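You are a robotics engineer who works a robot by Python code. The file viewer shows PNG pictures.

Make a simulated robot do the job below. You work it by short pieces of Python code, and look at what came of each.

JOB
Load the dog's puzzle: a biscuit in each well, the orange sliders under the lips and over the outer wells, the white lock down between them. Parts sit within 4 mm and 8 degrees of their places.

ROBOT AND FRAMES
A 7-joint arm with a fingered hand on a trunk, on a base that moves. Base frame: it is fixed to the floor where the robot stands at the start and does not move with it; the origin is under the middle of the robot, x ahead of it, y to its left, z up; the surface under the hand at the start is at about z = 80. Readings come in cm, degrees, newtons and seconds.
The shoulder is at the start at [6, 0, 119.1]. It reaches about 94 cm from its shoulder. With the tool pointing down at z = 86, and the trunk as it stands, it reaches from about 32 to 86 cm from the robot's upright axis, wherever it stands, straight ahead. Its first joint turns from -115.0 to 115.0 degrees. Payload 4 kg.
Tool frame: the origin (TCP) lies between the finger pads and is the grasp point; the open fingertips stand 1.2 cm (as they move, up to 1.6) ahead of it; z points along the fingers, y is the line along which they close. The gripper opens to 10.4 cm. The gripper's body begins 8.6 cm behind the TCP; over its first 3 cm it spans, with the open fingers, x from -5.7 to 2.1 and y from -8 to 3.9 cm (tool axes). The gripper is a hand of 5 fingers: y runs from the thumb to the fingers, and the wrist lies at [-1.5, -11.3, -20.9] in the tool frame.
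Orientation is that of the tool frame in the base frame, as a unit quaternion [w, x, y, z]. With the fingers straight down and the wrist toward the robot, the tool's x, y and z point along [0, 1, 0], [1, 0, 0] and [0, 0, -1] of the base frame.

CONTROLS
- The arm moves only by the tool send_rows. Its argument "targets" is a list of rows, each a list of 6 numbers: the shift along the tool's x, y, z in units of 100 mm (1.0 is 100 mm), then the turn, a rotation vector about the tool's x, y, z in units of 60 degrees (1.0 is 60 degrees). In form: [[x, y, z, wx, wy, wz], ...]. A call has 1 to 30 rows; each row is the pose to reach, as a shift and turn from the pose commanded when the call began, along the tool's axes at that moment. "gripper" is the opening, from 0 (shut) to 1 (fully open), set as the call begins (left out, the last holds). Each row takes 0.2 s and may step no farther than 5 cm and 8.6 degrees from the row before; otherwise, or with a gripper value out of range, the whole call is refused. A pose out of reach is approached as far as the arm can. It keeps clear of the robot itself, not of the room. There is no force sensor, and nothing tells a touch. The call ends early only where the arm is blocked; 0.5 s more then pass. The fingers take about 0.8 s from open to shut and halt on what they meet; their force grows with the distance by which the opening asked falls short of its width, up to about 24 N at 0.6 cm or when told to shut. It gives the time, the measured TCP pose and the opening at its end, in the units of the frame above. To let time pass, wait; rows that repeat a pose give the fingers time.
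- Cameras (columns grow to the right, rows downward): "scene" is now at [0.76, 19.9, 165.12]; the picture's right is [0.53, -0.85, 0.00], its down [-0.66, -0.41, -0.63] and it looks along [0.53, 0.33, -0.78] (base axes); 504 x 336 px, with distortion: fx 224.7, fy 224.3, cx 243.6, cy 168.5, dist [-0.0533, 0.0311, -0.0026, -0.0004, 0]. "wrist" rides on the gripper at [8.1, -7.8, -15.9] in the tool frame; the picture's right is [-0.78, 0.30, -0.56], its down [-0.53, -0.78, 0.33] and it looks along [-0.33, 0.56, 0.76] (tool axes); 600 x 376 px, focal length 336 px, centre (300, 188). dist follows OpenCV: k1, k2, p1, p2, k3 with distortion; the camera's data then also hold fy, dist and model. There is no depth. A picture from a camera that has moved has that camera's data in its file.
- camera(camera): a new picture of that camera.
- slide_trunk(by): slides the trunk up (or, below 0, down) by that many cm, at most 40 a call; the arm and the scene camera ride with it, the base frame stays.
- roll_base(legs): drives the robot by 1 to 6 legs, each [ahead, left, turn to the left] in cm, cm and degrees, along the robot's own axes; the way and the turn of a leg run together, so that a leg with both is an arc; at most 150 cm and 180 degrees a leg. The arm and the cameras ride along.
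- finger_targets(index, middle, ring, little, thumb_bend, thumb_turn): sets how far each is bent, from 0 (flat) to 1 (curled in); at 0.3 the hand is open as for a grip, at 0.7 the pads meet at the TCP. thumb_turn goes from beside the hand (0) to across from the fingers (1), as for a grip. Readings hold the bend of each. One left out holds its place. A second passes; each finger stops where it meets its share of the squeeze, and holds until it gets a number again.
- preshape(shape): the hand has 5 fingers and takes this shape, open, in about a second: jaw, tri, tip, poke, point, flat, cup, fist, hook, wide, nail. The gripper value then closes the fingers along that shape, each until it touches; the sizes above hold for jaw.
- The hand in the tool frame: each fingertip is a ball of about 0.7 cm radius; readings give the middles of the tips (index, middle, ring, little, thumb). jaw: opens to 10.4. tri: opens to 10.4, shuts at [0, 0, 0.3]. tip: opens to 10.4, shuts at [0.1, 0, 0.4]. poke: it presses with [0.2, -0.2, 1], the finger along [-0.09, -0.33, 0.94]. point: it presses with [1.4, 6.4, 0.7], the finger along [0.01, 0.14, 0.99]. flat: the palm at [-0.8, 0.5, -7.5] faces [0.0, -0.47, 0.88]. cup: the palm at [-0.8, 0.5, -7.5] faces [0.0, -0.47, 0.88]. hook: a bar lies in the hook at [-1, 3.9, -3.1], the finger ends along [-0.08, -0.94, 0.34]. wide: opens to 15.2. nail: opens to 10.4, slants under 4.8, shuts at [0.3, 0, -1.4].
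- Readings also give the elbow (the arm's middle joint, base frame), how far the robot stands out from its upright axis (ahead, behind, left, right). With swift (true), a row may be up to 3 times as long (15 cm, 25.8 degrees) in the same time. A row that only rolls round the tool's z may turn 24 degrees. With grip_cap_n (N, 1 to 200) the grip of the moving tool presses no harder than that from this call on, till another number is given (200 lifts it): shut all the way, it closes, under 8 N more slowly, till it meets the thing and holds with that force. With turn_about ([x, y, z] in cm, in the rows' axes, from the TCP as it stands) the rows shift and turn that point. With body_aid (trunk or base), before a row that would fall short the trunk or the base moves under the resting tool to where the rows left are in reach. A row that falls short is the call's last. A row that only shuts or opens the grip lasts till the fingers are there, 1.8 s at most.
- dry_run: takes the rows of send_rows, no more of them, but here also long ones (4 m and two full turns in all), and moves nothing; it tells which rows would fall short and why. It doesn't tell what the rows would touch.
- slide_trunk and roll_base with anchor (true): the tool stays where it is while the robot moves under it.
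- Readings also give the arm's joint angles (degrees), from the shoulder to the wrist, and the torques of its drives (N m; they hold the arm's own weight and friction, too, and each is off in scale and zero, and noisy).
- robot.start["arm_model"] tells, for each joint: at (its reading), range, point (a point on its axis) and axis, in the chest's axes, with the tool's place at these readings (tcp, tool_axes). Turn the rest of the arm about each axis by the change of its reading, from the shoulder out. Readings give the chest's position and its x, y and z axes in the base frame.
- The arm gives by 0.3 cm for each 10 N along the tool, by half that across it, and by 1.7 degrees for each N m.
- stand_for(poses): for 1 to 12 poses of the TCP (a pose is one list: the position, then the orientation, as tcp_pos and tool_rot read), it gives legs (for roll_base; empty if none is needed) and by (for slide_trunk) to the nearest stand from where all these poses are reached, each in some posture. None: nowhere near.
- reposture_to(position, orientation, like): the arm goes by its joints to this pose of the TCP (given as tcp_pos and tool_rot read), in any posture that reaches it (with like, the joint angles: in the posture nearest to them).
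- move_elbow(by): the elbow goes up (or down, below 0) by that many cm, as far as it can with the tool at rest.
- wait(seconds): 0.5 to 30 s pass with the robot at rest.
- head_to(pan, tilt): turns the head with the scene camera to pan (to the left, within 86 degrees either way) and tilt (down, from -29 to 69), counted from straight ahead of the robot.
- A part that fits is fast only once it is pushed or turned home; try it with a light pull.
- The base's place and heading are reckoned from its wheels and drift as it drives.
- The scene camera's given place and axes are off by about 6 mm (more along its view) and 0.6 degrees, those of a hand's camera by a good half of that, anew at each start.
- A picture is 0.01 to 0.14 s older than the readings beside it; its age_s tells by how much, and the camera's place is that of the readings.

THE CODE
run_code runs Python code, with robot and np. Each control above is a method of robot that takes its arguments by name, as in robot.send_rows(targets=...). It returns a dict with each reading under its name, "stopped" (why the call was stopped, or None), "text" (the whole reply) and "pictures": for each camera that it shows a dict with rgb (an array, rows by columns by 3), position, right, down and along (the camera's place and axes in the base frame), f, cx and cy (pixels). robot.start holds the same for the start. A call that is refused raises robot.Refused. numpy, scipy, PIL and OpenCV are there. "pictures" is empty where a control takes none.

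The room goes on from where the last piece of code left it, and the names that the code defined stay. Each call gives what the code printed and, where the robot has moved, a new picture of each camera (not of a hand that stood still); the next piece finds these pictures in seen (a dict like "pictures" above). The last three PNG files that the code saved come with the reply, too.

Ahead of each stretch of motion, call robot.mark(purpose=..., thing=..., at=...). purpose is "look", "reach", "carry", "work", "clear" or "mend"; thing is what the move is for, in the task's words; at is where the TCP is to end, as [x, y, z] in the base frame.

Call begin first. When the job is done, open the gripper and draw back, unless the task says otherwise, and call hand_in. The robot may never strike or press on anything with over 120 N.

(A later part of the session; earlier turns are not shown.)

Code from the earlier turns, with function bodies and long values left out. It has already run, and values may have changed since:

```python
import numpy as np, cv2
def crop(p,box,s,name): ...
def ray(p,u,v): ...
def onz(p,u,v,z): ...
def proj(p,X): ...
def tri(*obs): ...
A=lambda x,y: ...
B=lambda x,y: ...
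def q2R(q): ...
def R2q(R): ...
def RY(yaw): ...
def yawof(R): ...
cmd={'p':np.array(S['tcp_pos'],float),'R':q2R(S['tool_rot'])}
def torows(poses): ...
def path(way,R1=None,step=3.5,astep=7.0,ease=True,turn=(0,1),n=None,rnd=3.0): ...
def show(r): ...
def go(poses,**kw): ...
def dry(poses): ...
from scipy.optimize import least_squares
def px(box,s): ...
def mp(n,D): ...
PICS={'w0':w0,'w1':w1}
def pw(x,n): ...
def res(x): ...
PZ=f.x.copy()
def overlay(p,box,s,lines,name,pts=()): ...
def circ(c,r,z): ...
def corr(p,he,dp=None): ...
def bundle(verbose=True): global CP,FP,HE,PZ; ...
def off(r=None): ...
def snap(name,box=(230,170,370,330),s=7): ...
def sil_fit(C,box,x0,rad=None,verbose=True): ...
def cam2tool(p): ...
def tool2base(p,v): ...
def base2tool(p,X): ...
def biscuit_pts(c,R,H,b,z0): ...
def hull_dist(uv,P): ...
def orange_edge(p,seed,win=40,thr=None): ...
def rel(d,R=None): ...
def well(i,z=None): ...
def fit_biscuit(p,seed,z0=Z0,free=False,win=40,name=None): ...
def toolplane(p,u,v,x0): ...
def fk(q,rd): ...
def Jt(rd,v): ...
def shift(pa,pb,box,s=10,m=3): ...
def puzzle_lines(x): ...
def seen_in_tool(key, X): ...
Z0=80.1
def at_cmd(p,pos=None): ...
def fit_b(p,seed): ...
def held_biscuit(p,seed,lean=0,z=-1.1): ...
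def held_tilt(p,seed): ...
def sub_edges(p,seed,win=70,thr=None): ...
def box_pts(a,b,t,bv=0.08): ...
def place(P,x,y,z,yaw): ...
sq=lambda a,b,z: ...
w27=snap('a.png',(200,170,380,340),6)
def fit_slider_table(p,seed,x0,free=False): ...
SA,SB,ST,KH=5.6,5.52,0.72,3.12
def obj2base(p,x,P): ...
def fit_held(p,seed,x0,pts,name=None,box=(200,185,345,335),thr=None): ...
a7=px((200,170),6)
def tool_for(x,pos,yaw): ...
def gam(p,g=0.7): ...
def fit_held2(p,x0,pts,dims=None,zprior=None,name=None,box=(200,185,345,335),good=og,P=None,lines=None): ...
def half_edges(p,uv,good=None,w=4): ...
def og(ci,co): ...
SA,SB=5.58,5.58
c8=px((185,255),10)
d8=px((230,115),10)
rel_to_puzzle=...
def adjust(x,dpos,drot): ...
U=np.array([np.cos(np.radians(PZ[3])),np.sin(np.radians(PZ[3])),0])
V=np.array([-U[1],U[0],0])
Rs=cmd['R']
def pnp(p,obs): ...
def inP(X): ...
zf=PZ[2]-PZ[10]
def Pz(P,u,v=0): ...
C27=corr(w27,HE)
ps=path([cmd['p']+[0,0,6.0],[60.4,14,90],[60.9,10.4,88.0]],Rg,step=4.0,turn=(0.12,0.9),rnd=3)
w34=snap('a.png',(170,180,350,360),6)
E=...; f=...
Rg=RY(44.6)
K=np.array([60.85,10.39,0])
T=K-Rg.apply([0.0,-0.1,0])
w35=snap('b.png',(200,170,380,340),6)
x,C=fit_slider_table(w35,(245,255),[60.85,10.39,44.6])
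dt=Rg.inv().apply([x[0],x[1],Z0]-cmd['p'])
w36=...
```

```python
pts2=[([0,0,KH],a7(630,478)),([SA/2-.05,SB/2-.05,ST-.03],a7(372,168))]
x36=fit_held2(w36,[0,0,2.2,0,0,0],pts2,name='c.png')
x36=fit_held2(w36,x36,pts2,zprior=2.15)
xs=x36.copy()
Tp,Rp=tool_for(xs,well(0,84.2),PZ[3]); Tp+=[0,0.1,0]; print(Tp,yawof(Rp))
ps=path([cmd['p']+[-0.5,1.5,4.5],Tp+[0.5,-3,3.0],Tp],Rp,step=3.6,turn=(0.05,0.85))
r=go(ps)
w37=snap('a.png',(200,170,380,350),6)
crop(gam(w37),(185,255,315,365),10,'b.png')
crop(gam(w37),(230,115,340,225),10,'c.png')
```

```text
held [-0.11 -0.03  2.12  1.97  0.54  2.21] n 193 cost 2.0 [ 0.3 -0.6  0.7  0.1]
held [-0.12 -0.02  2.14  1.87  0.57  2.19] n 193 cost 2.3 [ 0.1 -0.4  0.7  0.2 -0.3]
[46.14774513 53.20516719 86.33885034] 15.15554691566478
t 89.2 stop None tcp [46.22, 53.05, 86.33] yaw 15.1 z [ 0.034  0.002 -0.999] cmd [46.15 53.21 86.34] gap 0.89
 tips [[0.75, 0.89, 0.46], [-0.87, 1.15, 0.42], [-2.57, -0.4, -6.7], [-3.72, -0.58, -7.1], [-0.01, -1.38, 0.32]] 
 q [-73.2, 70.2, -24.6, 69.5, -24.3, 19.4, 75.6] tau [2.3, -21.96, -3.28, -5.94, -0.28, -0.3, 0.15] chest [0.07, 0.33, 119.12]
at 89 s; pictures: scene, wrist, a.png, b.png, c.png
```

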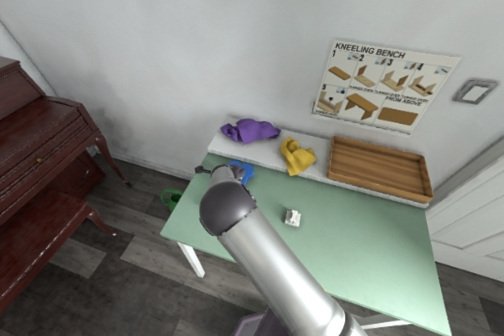

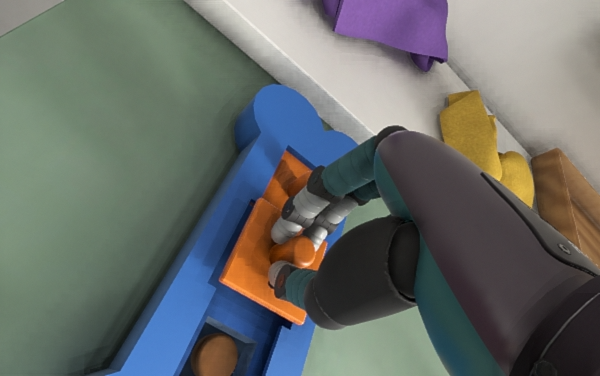

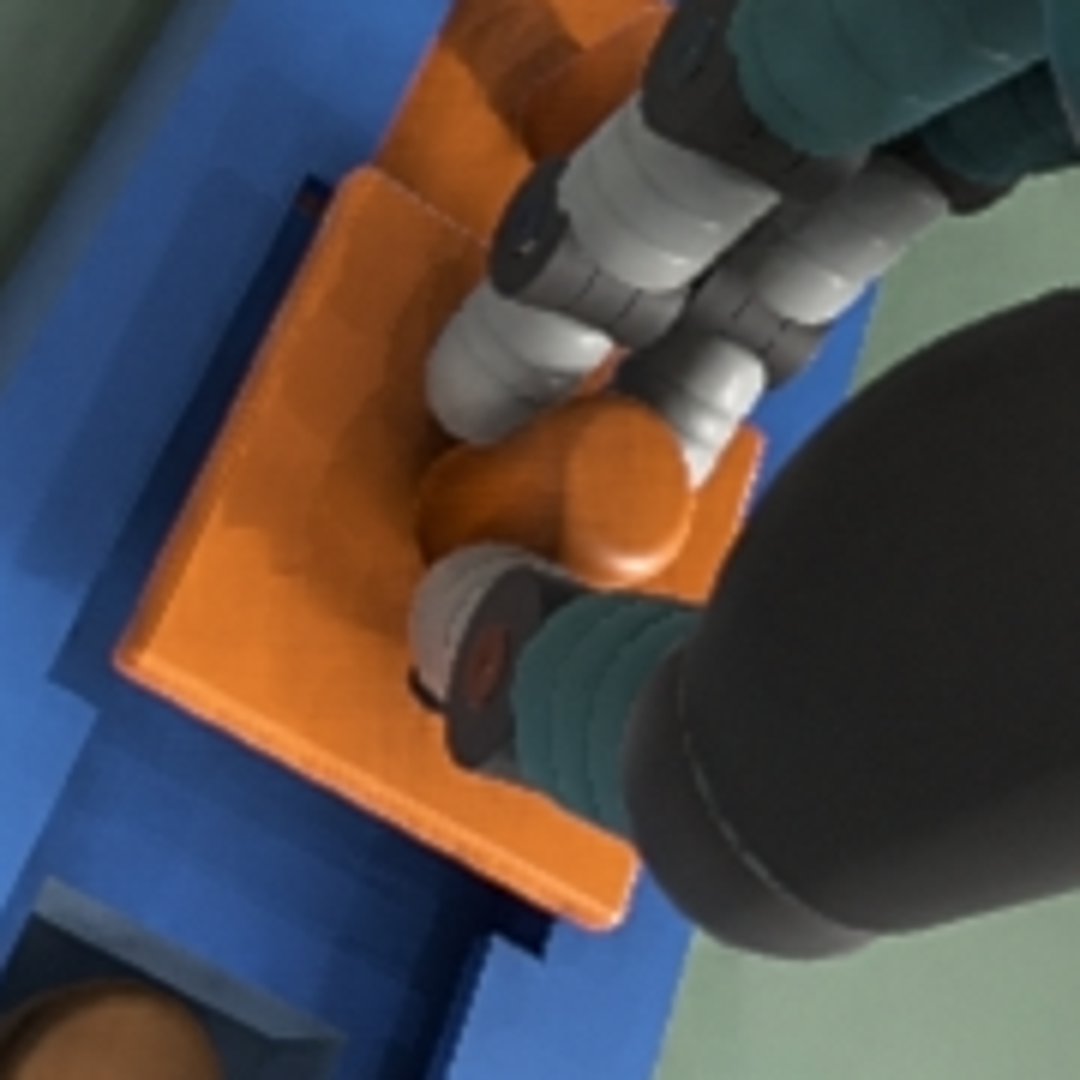

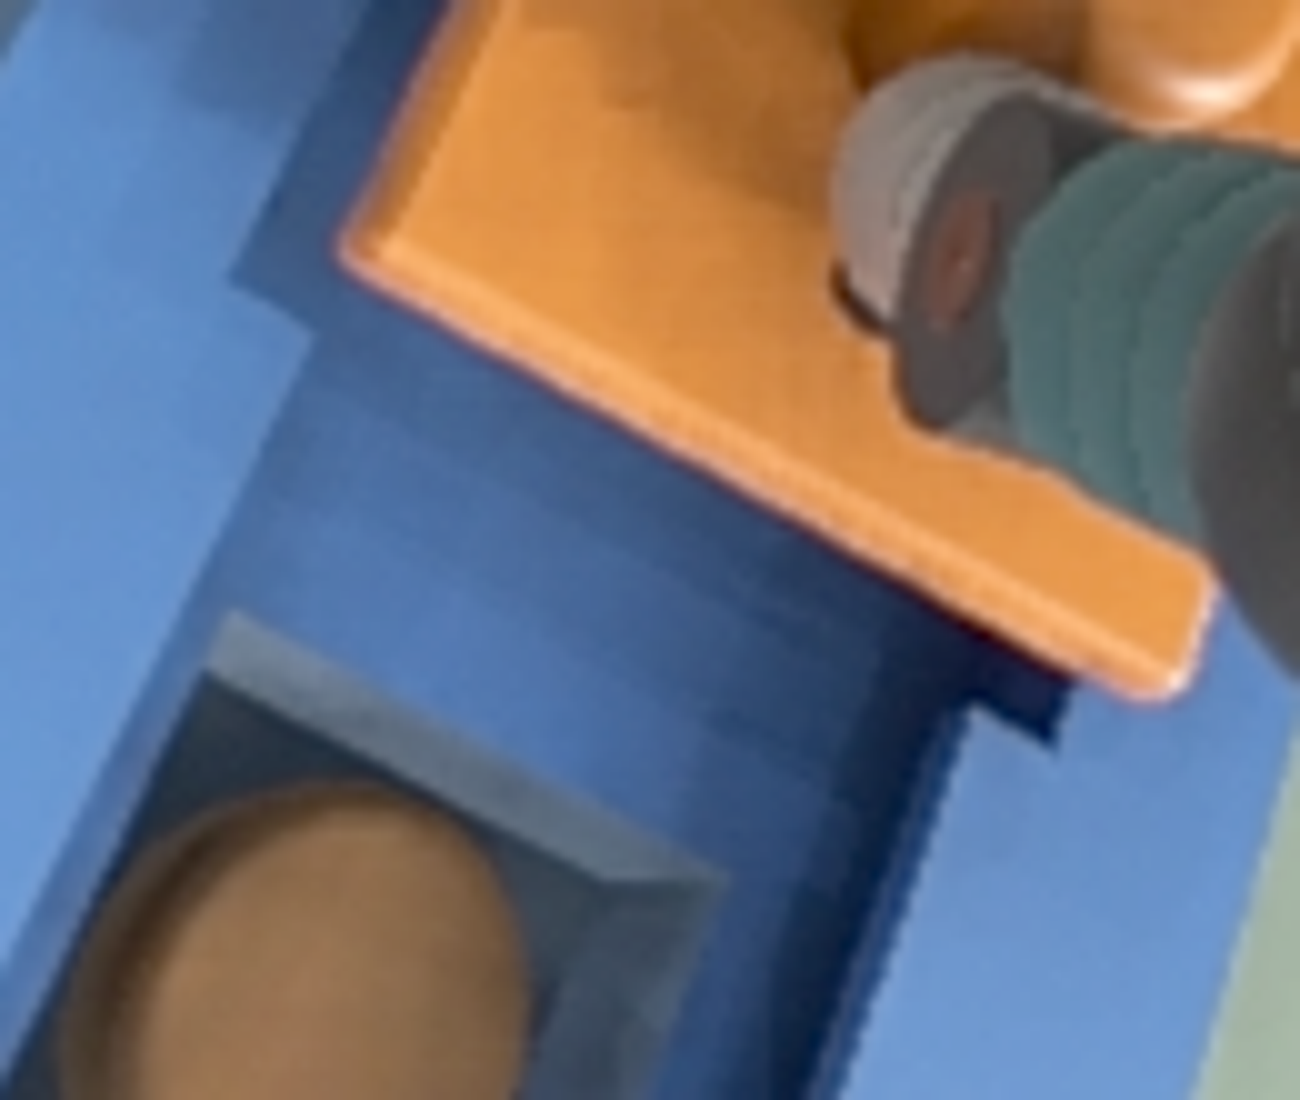

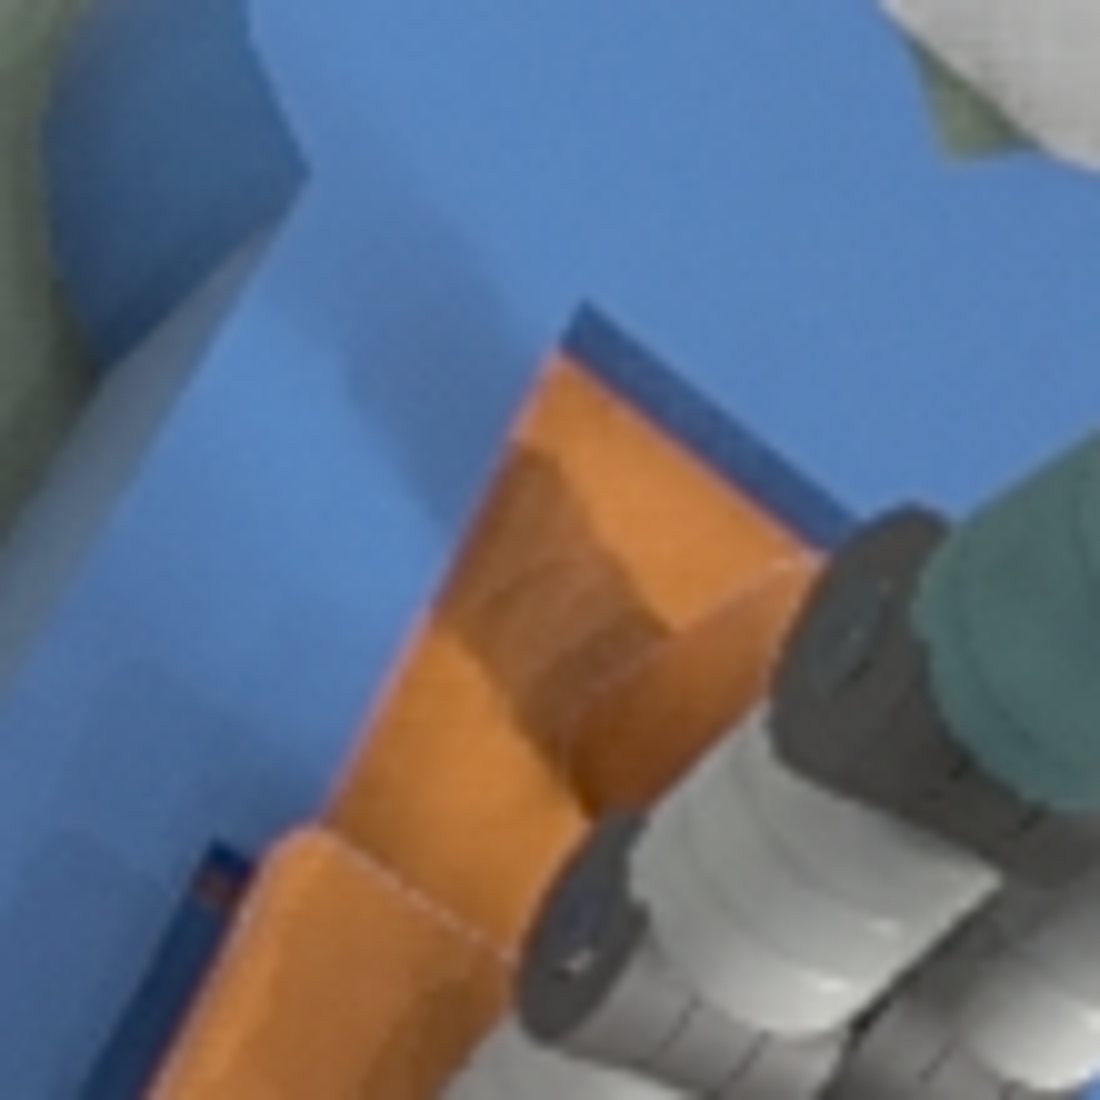

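```python
def register(key,p,obs,fn=None):
    """pose of this picture from the puzzle's corners alone"""
    def rs(d):
        C=corr(p,HE,d); o=[(proj(C,pw(PZ,n))[0]-uv)/0.4 for n,uv in obs]
        if fn is not None: o.append((proj(C,FP['fnotch'])[0]-fn)/0.5)
        return np.r_[np.concatenate(o),d[:3]/0.3,d[3:]/np.array([.15,.15,.6])]
    f=least_squares(rs,np.zeros(6)); print('pose corr',f.x.round(2),'rms',np.sqrt(np.mean(f.fun[:-6]**2)).round(2))
    PICS[key]=p;CP[key]=corr(p,HE,f.x)
register('w37',w37,[(('gap',-1,1),c8(226,279)),(('lip',-1,1),c8(317,328)),(('gap',-1,-1),c8(1055,756)),(('lip',-1,-1),c8(976,707)),(('well',1,1,-1),c8(233,607)),(('well',1,-1,-1),c8(729,875)),(('gap',1,1),d8(216,838)),(('end',1,1),d8(585,296))],d8(949,163))
pts2=[([0,0,KH],a7(630,482)),([SA/2-.05,SB/2-.05,ST-.03],d8(318,830))]
for zp in (None,2.17):
    x37=fit_held2(w37,x36,pts2,zprior=zp,name='a.png')
    print([v.round(2) for v in rel_to_puzzle('w37',x37)])
```

```text
pose corr [ 0.07 -0.04 -0.07  0.05 -0.05  0.15] rms 0.43
held [-0.13 -0.04  2.05  1.02  0.06  1.12] n 172 cost 3.0 [ 0.6 -0.7  0.5  0.3]
[array([-0.03, -0.08,  0.62]), array([-0.45, -0.93,  1.2 ])]
held [-0.15 -0.01  2.15  1.12  0.32  1.12] n 173 cost 4.4 [-0.  -0.3  0.2  1.  -0.6]
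[array([ 0.  , -0.1 ,  0.52]), array([-0.2 , -0.84,  1.2 ])]
at 89 s; pictures: a.png
```

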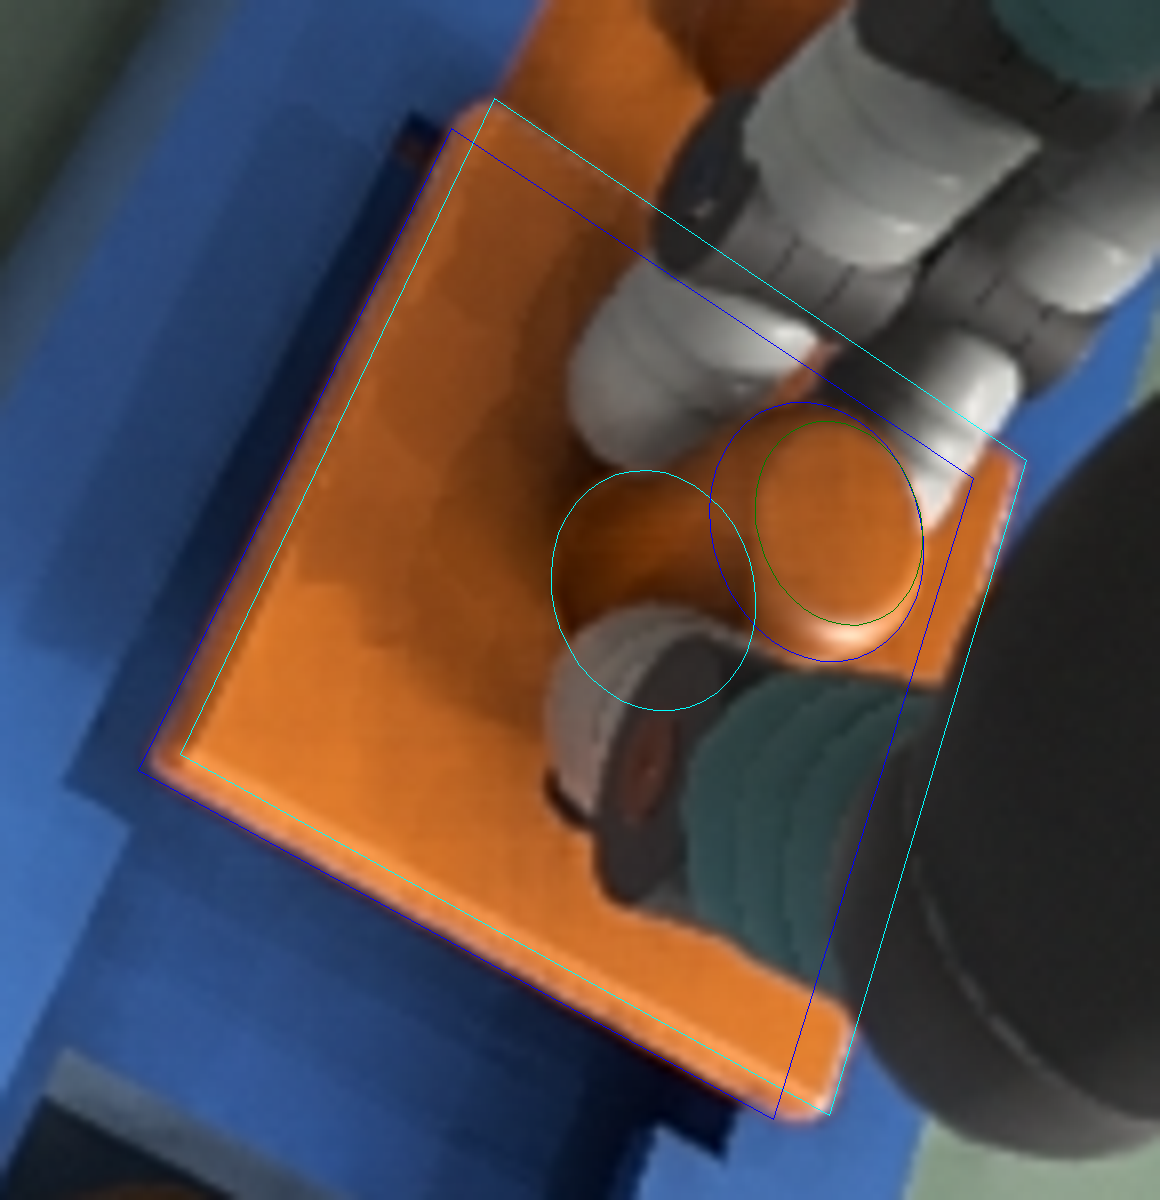

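```python
p1,R1=adjust(x37,[-0.02,0.07,0],[0.2,0.6,-1.3])
r=go([(p1+[0,0,-h],R1) for h in (0.1,0.35,0.7,1.1,1.45,1.68)])
w38=snap('a.png',(200,170,380,350),6)
overlay(corr(w38,HE),(160,80,400,376),4,puzzle_lines(PZ),'b.png')
```

```text
t 91.0 stop None tcp [46.19, 53.23, 84.64] yaw 13.8 z [ 0.024  0.001 -1.   ] cmd [46.14 53.27 84.66] gap 0.89
 tips [[0.75, 0.89, 0.46], [-0.87, 1.15, 0.42], [-2.57, -0.4, -6.7], [-3.72, -0.58, -7.1], [-0.01, -1.38, 0.32]] 
 q [-73.0, 72.7, -24.5, 67.3, -23.4, 20.2, 76.7] tau [2.52, -21.19, -4.06, -5.65, -0.34, -0.39, 0.18] chest [0.07, 0.32, 119.12]
at 91 s; pictures: scene, wrist, a.png, b.png
```

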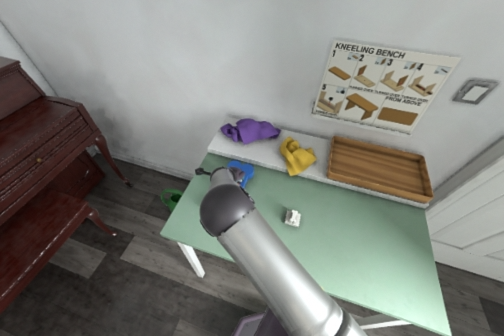

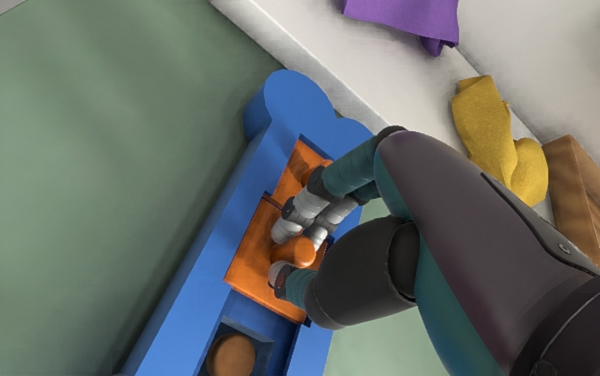

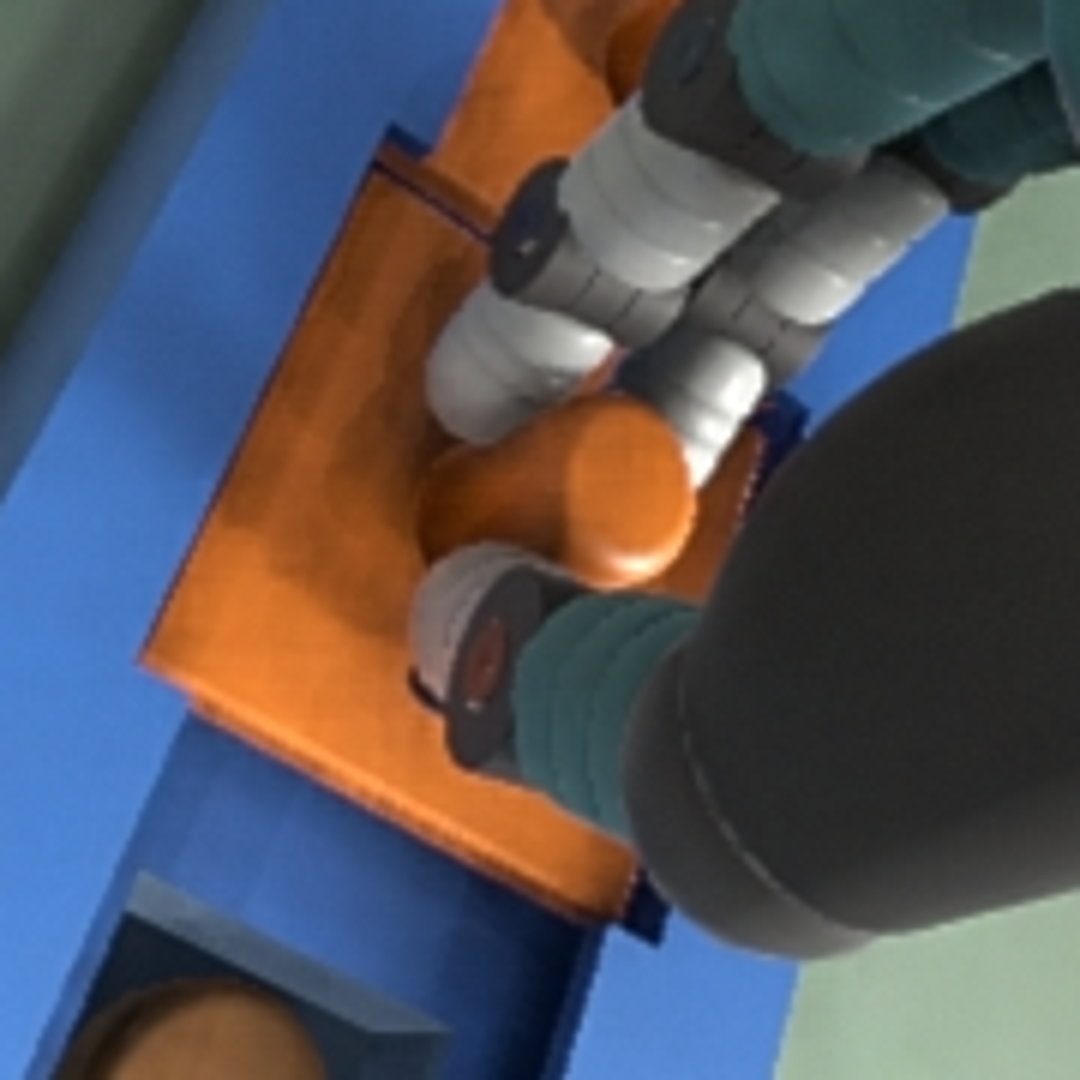

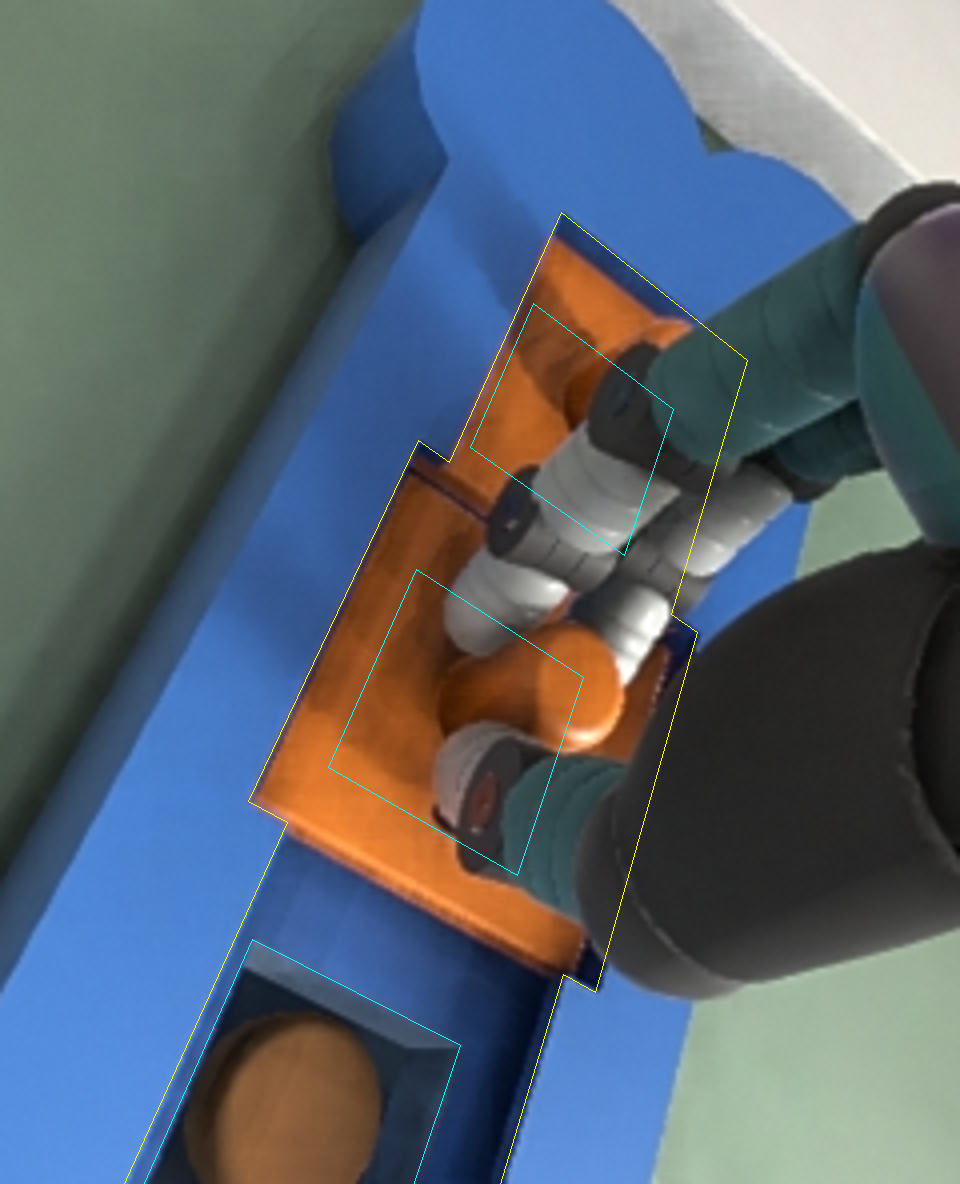

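```python
P_mid=cmd['p'].copy(); Rs=cmd['R']
robot.mark(purpose='work',thing='second orange slider',at=[float(x) for x in P_mid-6*U])
r=go([(P_mid-U*s_-V*0.03,Rs) for s_ in (0.3,0.8,1.4)],grip_cap_n=6)
w39=snap('a.png',(200,150,380,350),6)
overlay(corr(w39,HE),(160,80,400,376),4,puzzle_lines(PZ),'b.png')
```

```text
t 91.9 stop None tcp [44.8, 52.84, 84.57] yaw 13.8 z [ 0.024  0.001 -1.   ] cmd [44.78 52.93 84.66] gap 0.97
 tips [[0.75, 0.89, 0.46], [-0.8, 1.18, 0.43], [-2.57, -0.4, -6.7], [-3.72, -0.58, -7.1], [-0.01, -1.38, 0.32]] 
 q [-75.0, 71.9, -25.6, 70.0, -23.2, 19.1, 78.2] tau [2.49, -21.27, -4.73, -4.67, -0.33, -0.12, 0.16] chest [0.04, 0.33, 119.12]
at 92 s; pictures: scene, wrist, a.png, b.png
```

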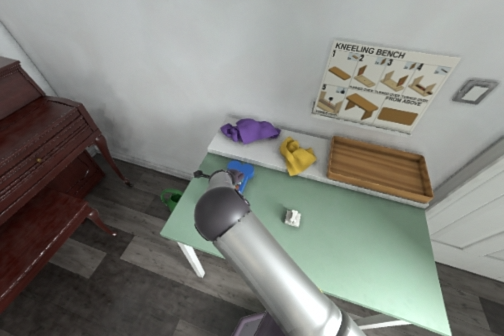

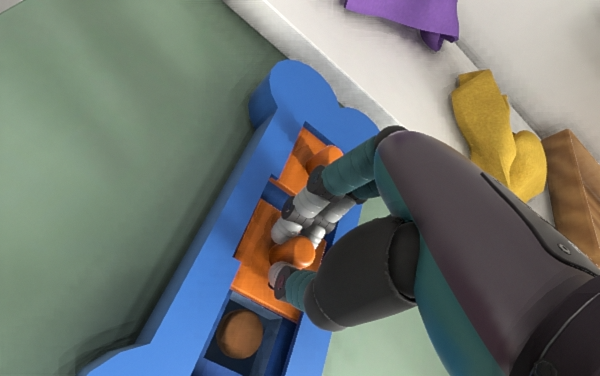

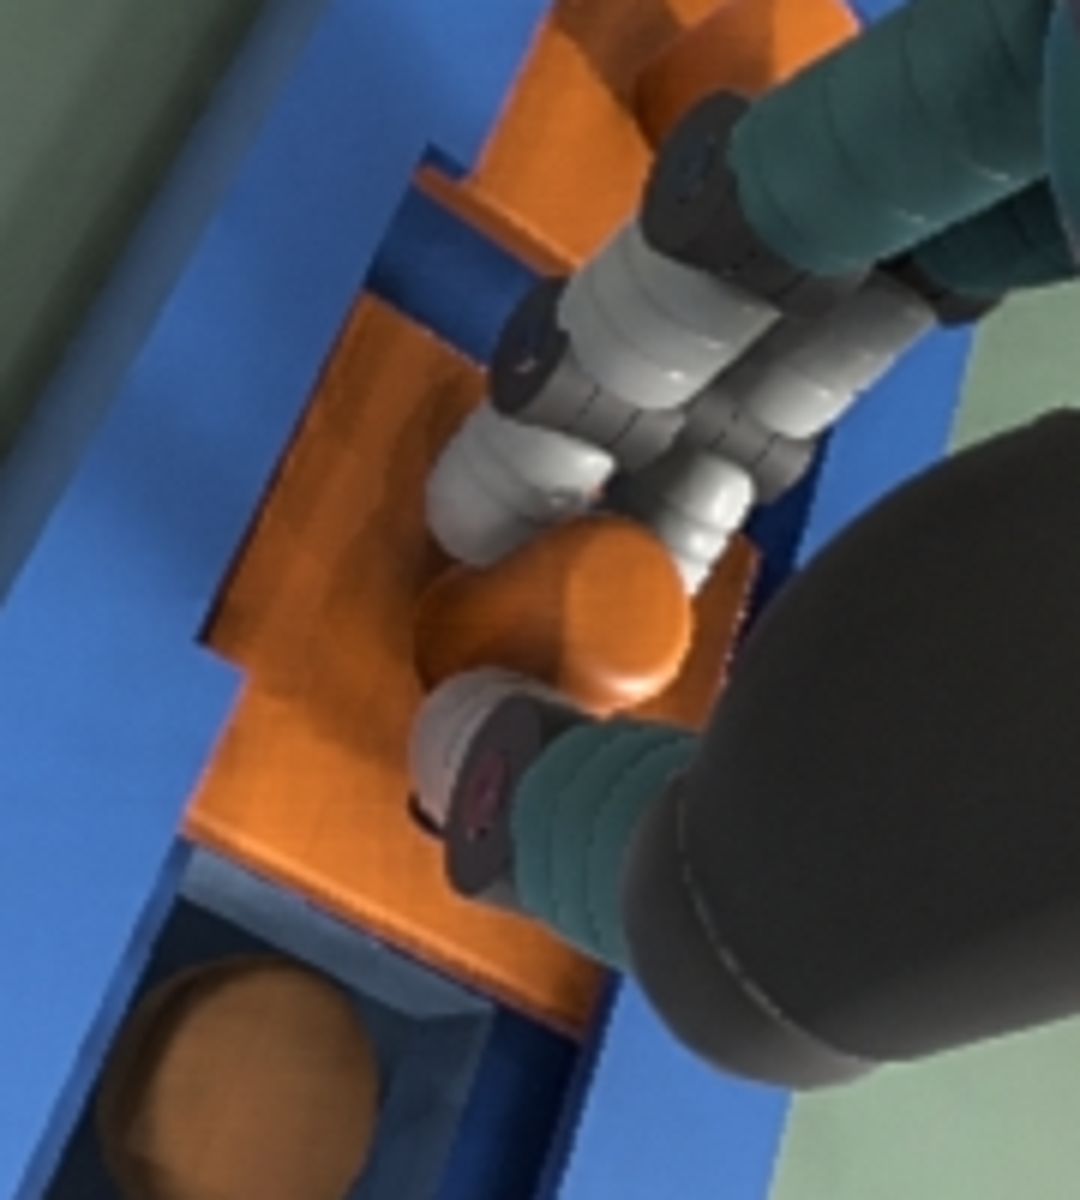

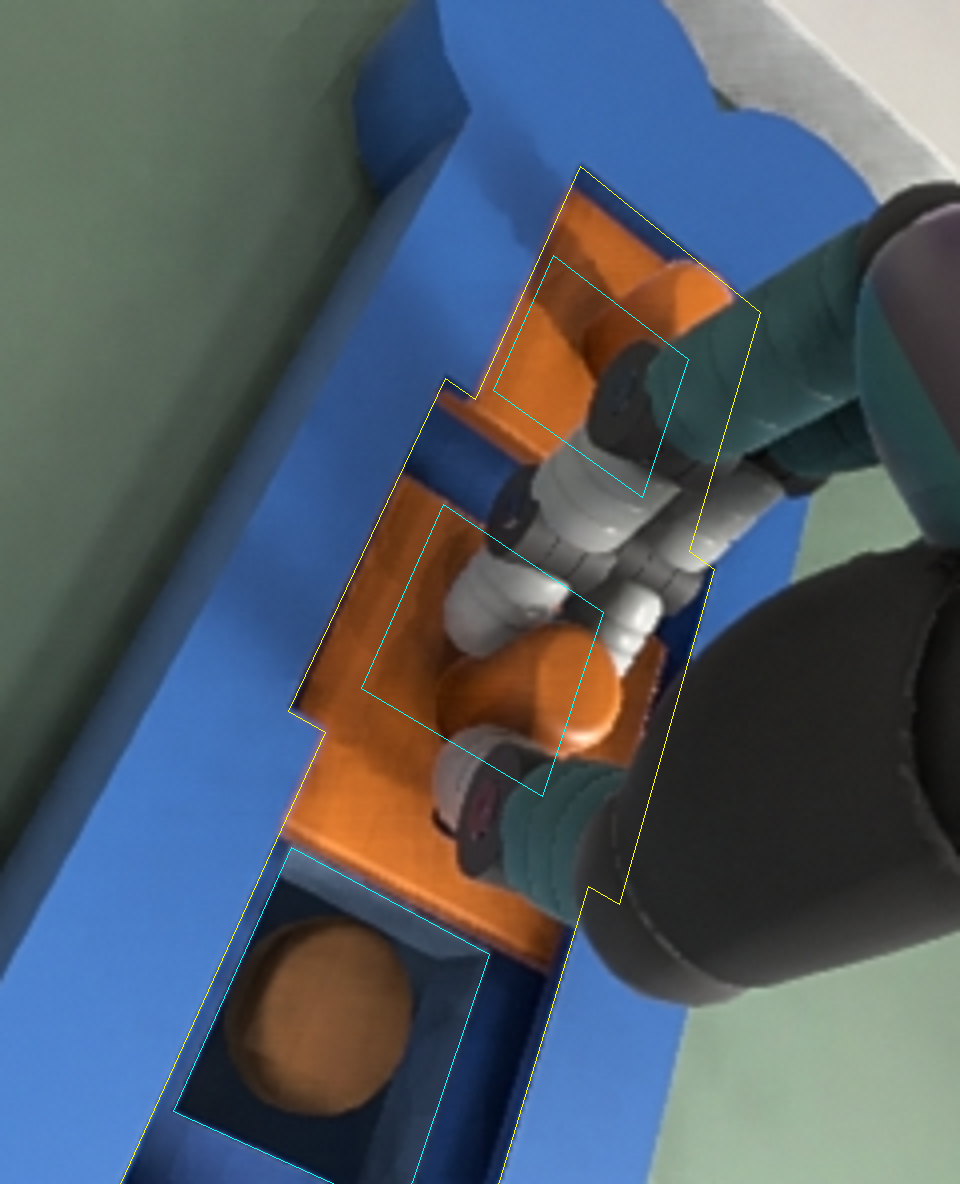

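```python
r=go([(P_mid-U*s_-V*0.03+[0,0,0.04],Rs) for s_ in (2.1,3.1,4.1,5.0,5.6,6.0)])
w40=snap('a.png',(210,120,380,350),5)
crop(gam(w40),(270,60,390,180),9,'b.png')
```

```text
t 93.5 stop None tcp [40.34, 51.78, 84.76] yaw 13.8 z [ 0.024  0.001 -1.   ] cmd [40.3  51.89 84.7 ] gap 0.84
 tips [[0.75, 0.89, 0.46], [-0.8, 1.18, 0.43], [-2.57, -0.4, -6.7], [-3.72, -0.58, -7.1], [-0.01, -1.38, 0.32]] 
 q [-82.4, 70.0, -29.2, 77.9, -22.3, 16.6, 82.9] tau [2.23, -20.83, -4.09, -4.74, -0.32, -0.15, 0.16] chest [0.03, 0.32, 119.12]
at 94 s; pictures: scene, wrist, a.png, b.png
```

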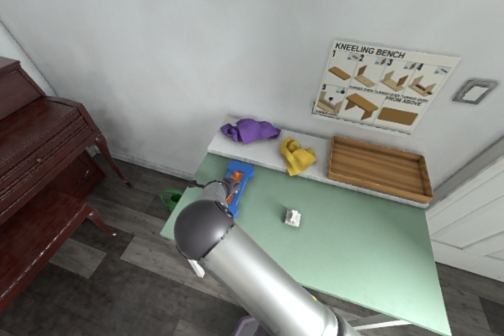

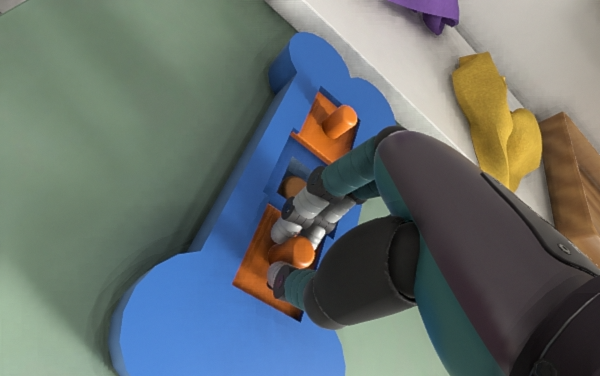

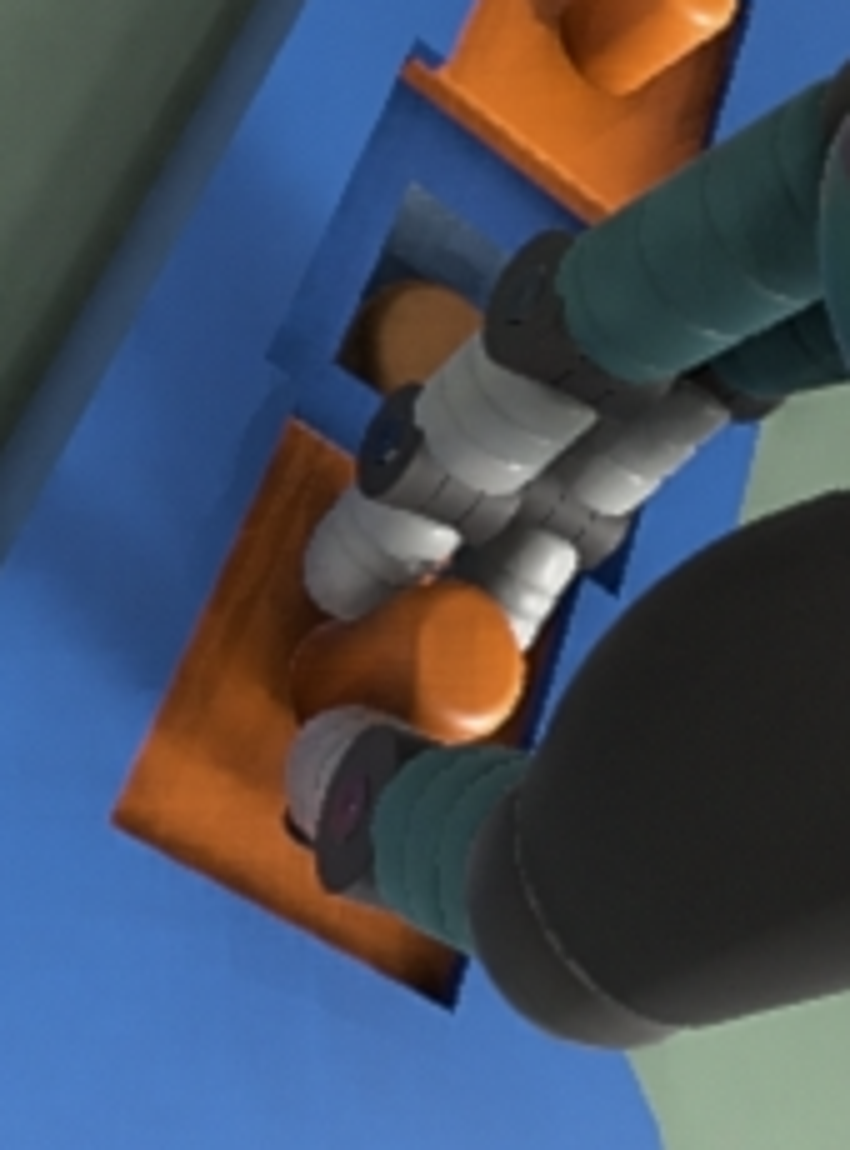

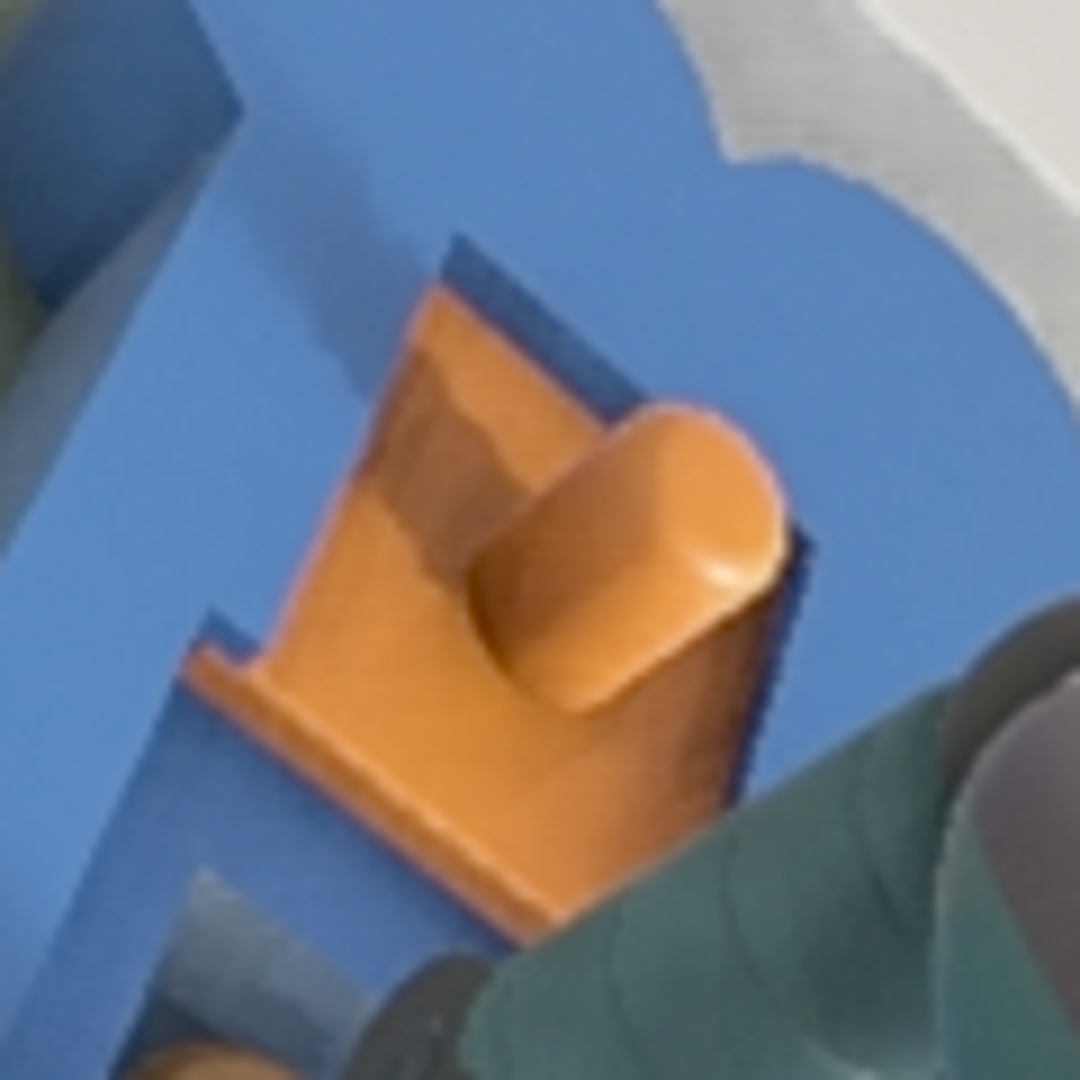

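```python
e=px((210,120),5);g=px((270,60),9)
register('w40',w40,[(('end',-1,1),e(111,823)),(('end',-1,-1),e(454,1013)),(('gap',-1,-1),e(617,599)),(('gap',-1,1),e(268,358)),(('gap',1,1),g(213,606)),(('end',1,1),g(459,231)),(('end',1,-1),g(817,542)),(('well',1,1,0),g(204,865)),(('well',-1,1,0),e(334,360))],g(729,165))
C=CP['w40']
print('near knob',inP(onz(C,*e(468,657),zf+KH)),'near slider inner edge',inP(onz(C,*e(325,437),zf+ST)))
print('far knob',inP(onz(C,*g(722,489),zf+KH)),'far slider inner edge',inP(onz(C,*g(350,812),zf)),inP(onz(C,*g(510,943),zf)))
Ls=[puzzle_lines(PZ)[0]]
for u in (5.98,-5.98): Ls+=[(Pz(sq(SA,SB,ST),u),'cyan'),(Pz(circ([0,0],.9,ST),u),'cyan'),(Pz(circ([0,0],.7,KH),u),'green')]
overlay(C,(215,75,385,335),5,Ls,'a.png')
print(onz(corr(w34,HE),28,148,80.1),onz(corr(w34,HE),26,138,81.2),onz(corr(w34,HE),0,99,81.2),onz(corr(w34,HE),0,157,80.1))
crop(w34,(0,85,60,175),10,'b.png')
crop(seen['scene'],(275,200,310,235),24,'c.png')
```

```text
pose corr [ 0.04  0.    0.01 -0.06 -0.15 -0.1 ] rms 0.63
near knob [-6.12  0.05  2.03] near slider inner edge [-3.26  1.69 -0.37]
far knob [ 5.8  -0.01  2.03] far slider inner edge [ 3.24  0.72 -1.09] [ 3.17 -1.15 -1.09]
[50.93741726 21.88216468 80.1       ] [50.92062233 22.01071901 81.2       ] [50.24415299 24.5848561  81.2       ] [49.57852238 21.49427288 80.1       ]
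at 94 s; pictures: a.png, b.png, c.png
```

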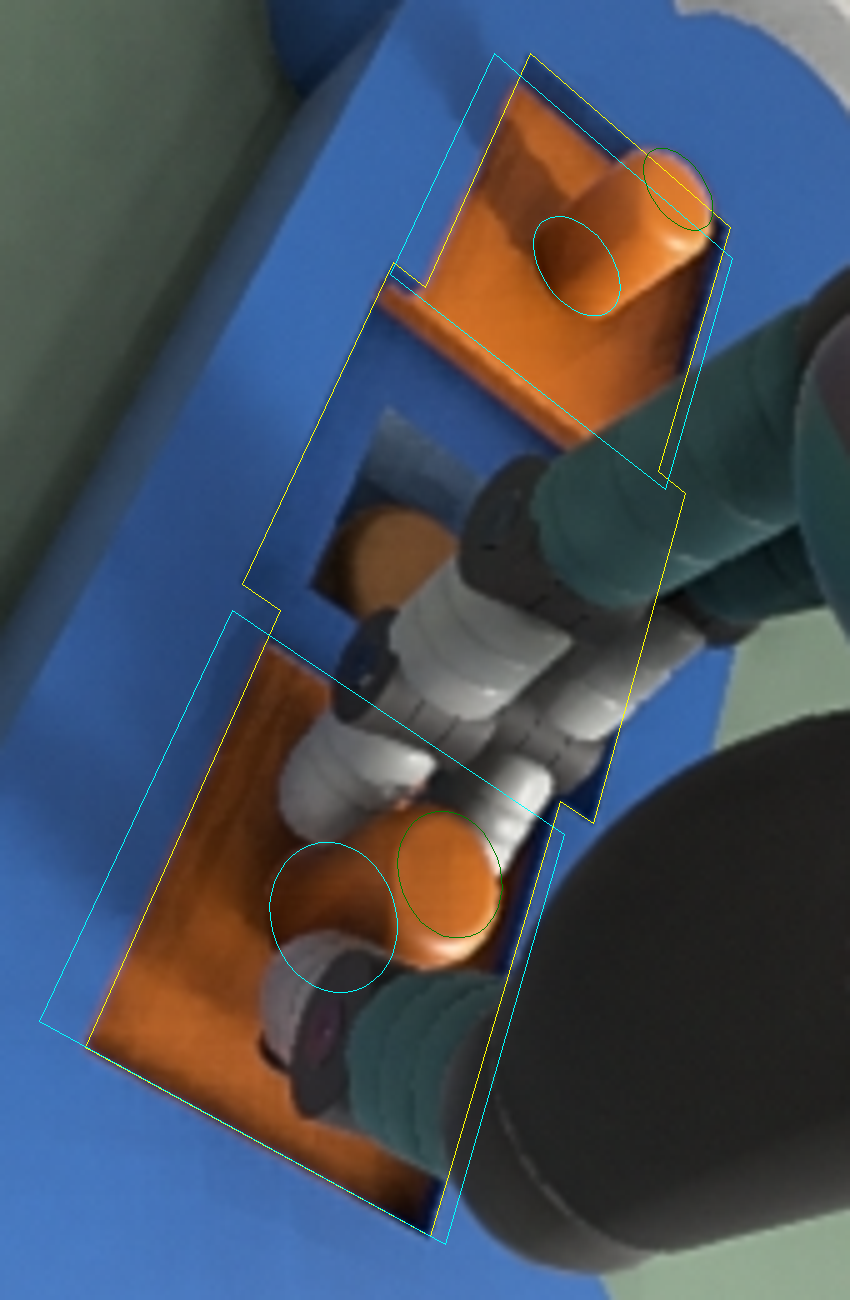

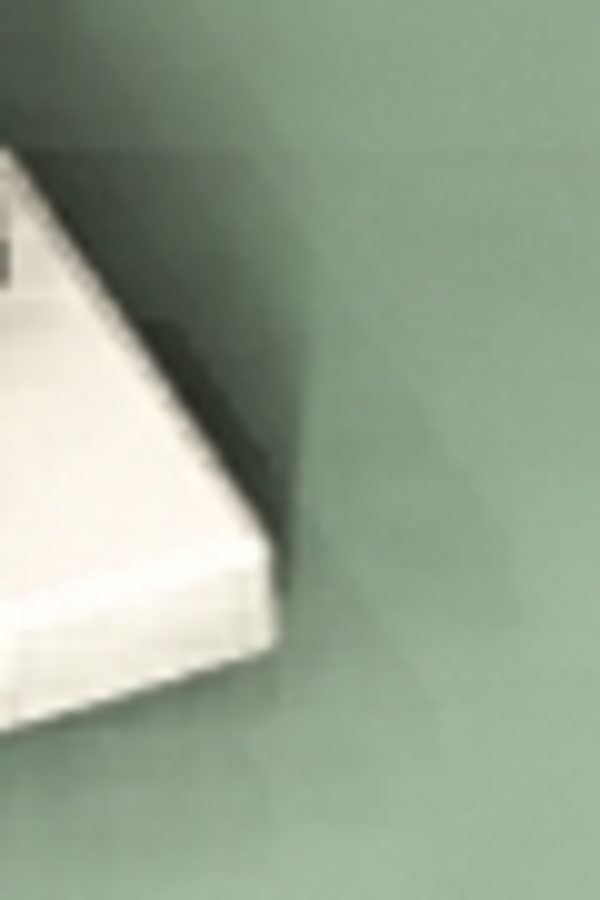

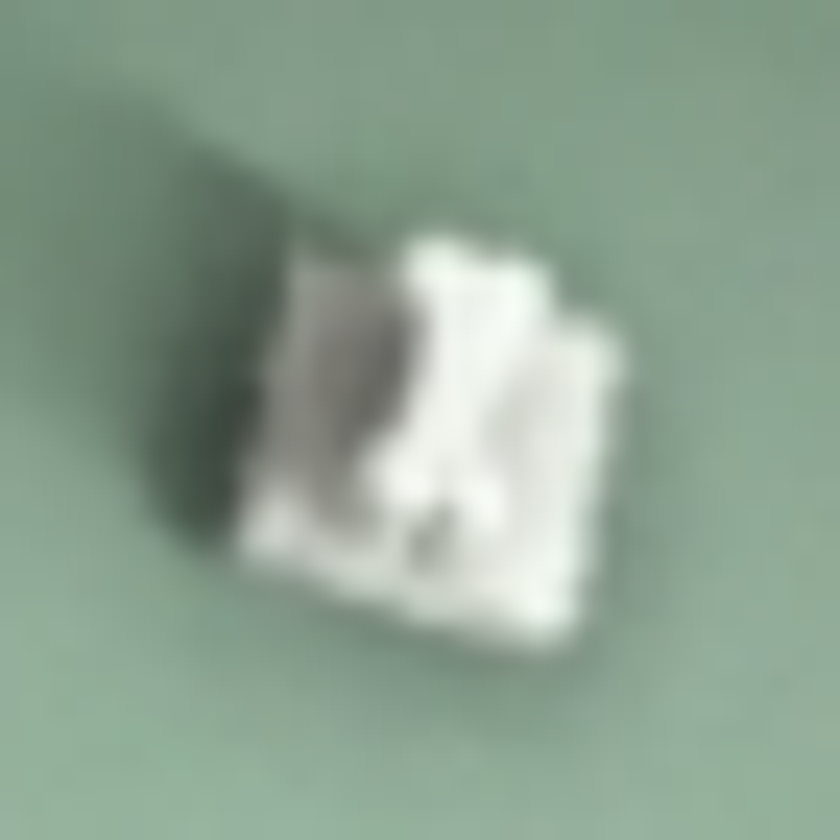

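```python
Rg=RY(105); LK=np.array([47.5,23.9,89.5])
ps=path([cmd['p']+[0,0,6.0],LK+[-0.6,4,1.6],LK],Rg,step=3.6,astep=7.5,turn=(0.1,0.97),rnd=3)
Rq=RY(103)
k=robot.dry_run(targets=torows(ps+[(LK+[0,0,-7],Rg),(np.array([46.2,53,90]),Rq),(np.array([46.2,53,85]),Rq)])); print(len(ps),k['text'])
if k['text'].startswith('every row'):
    robot.mark(purpose='clear',thing='second orange slider',at=[float(x) for x in cmd['p']+[0,0,4]])
    r=go([(cmd['p'],Rs)],gripper=0.3)
    robot.mark(purpose='reach',thing='white lock',at=[47.5,23.9,82.8])
    r=go(ps)
    w41=snap('a.png',(160,180,340,360),6)
```

```text
19 every row is in reach
fingertips at the last pose, as now bent (base frame): [[45.2, 53.6, 84.6], [46.7, 54.3, 84.6], [48.7, 53.1, 91.6], [49.9, 53.1, 92.1], [46.5, 51.6, 84.7]]
t 95.0 stop None tcp [40.33, 51.78, 84.76] yaw 13.8 z [ 0.024  0.001 -1.   ] cmd [40.3  51.89 84.7 ] gap 3.09
 tips [[0.8, 2.28, 0.37], [-0.83, 2.26, 0.33], [-2.47, -0.62, -5.79], [-3.5, -0.91, -6.17], [-0.05, -2.37, 0.31]] 
 q [-82.4, 70.0, -29.2, 77.9, -22.3, 16.6, 82.9] tau [2.59, -20.65, -4.51, -4.32, -0.28, -0.1, 0.09] chest [0.03, 0.32, 119.12]
t 99.3 stop None tcp [47.47, 23.7, 89.3] yaw 104.8 z [ 0.004  0.002 -1.   ] cmd [47.5 23.9 89.5] gap 3.09
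 tips [[0.8, 2.28, 0.37], [-0.83, 2.26, 0.33], [-2.53, -0.69, -5.55], [-3.5, -0.91, -6.17], [-0.05, -2.37, 0.31]] 
 q [-26.4, 55.1, -14.3, 92.8, -113.4, -55.0, 42.0] tau [3.12, -17.94, -0.77, -4.78, 0.33, -0.83, 0.15] chest [0.27, 0.07, 119.17]
at 99 s; pictures: scene, wrist, a.png
```

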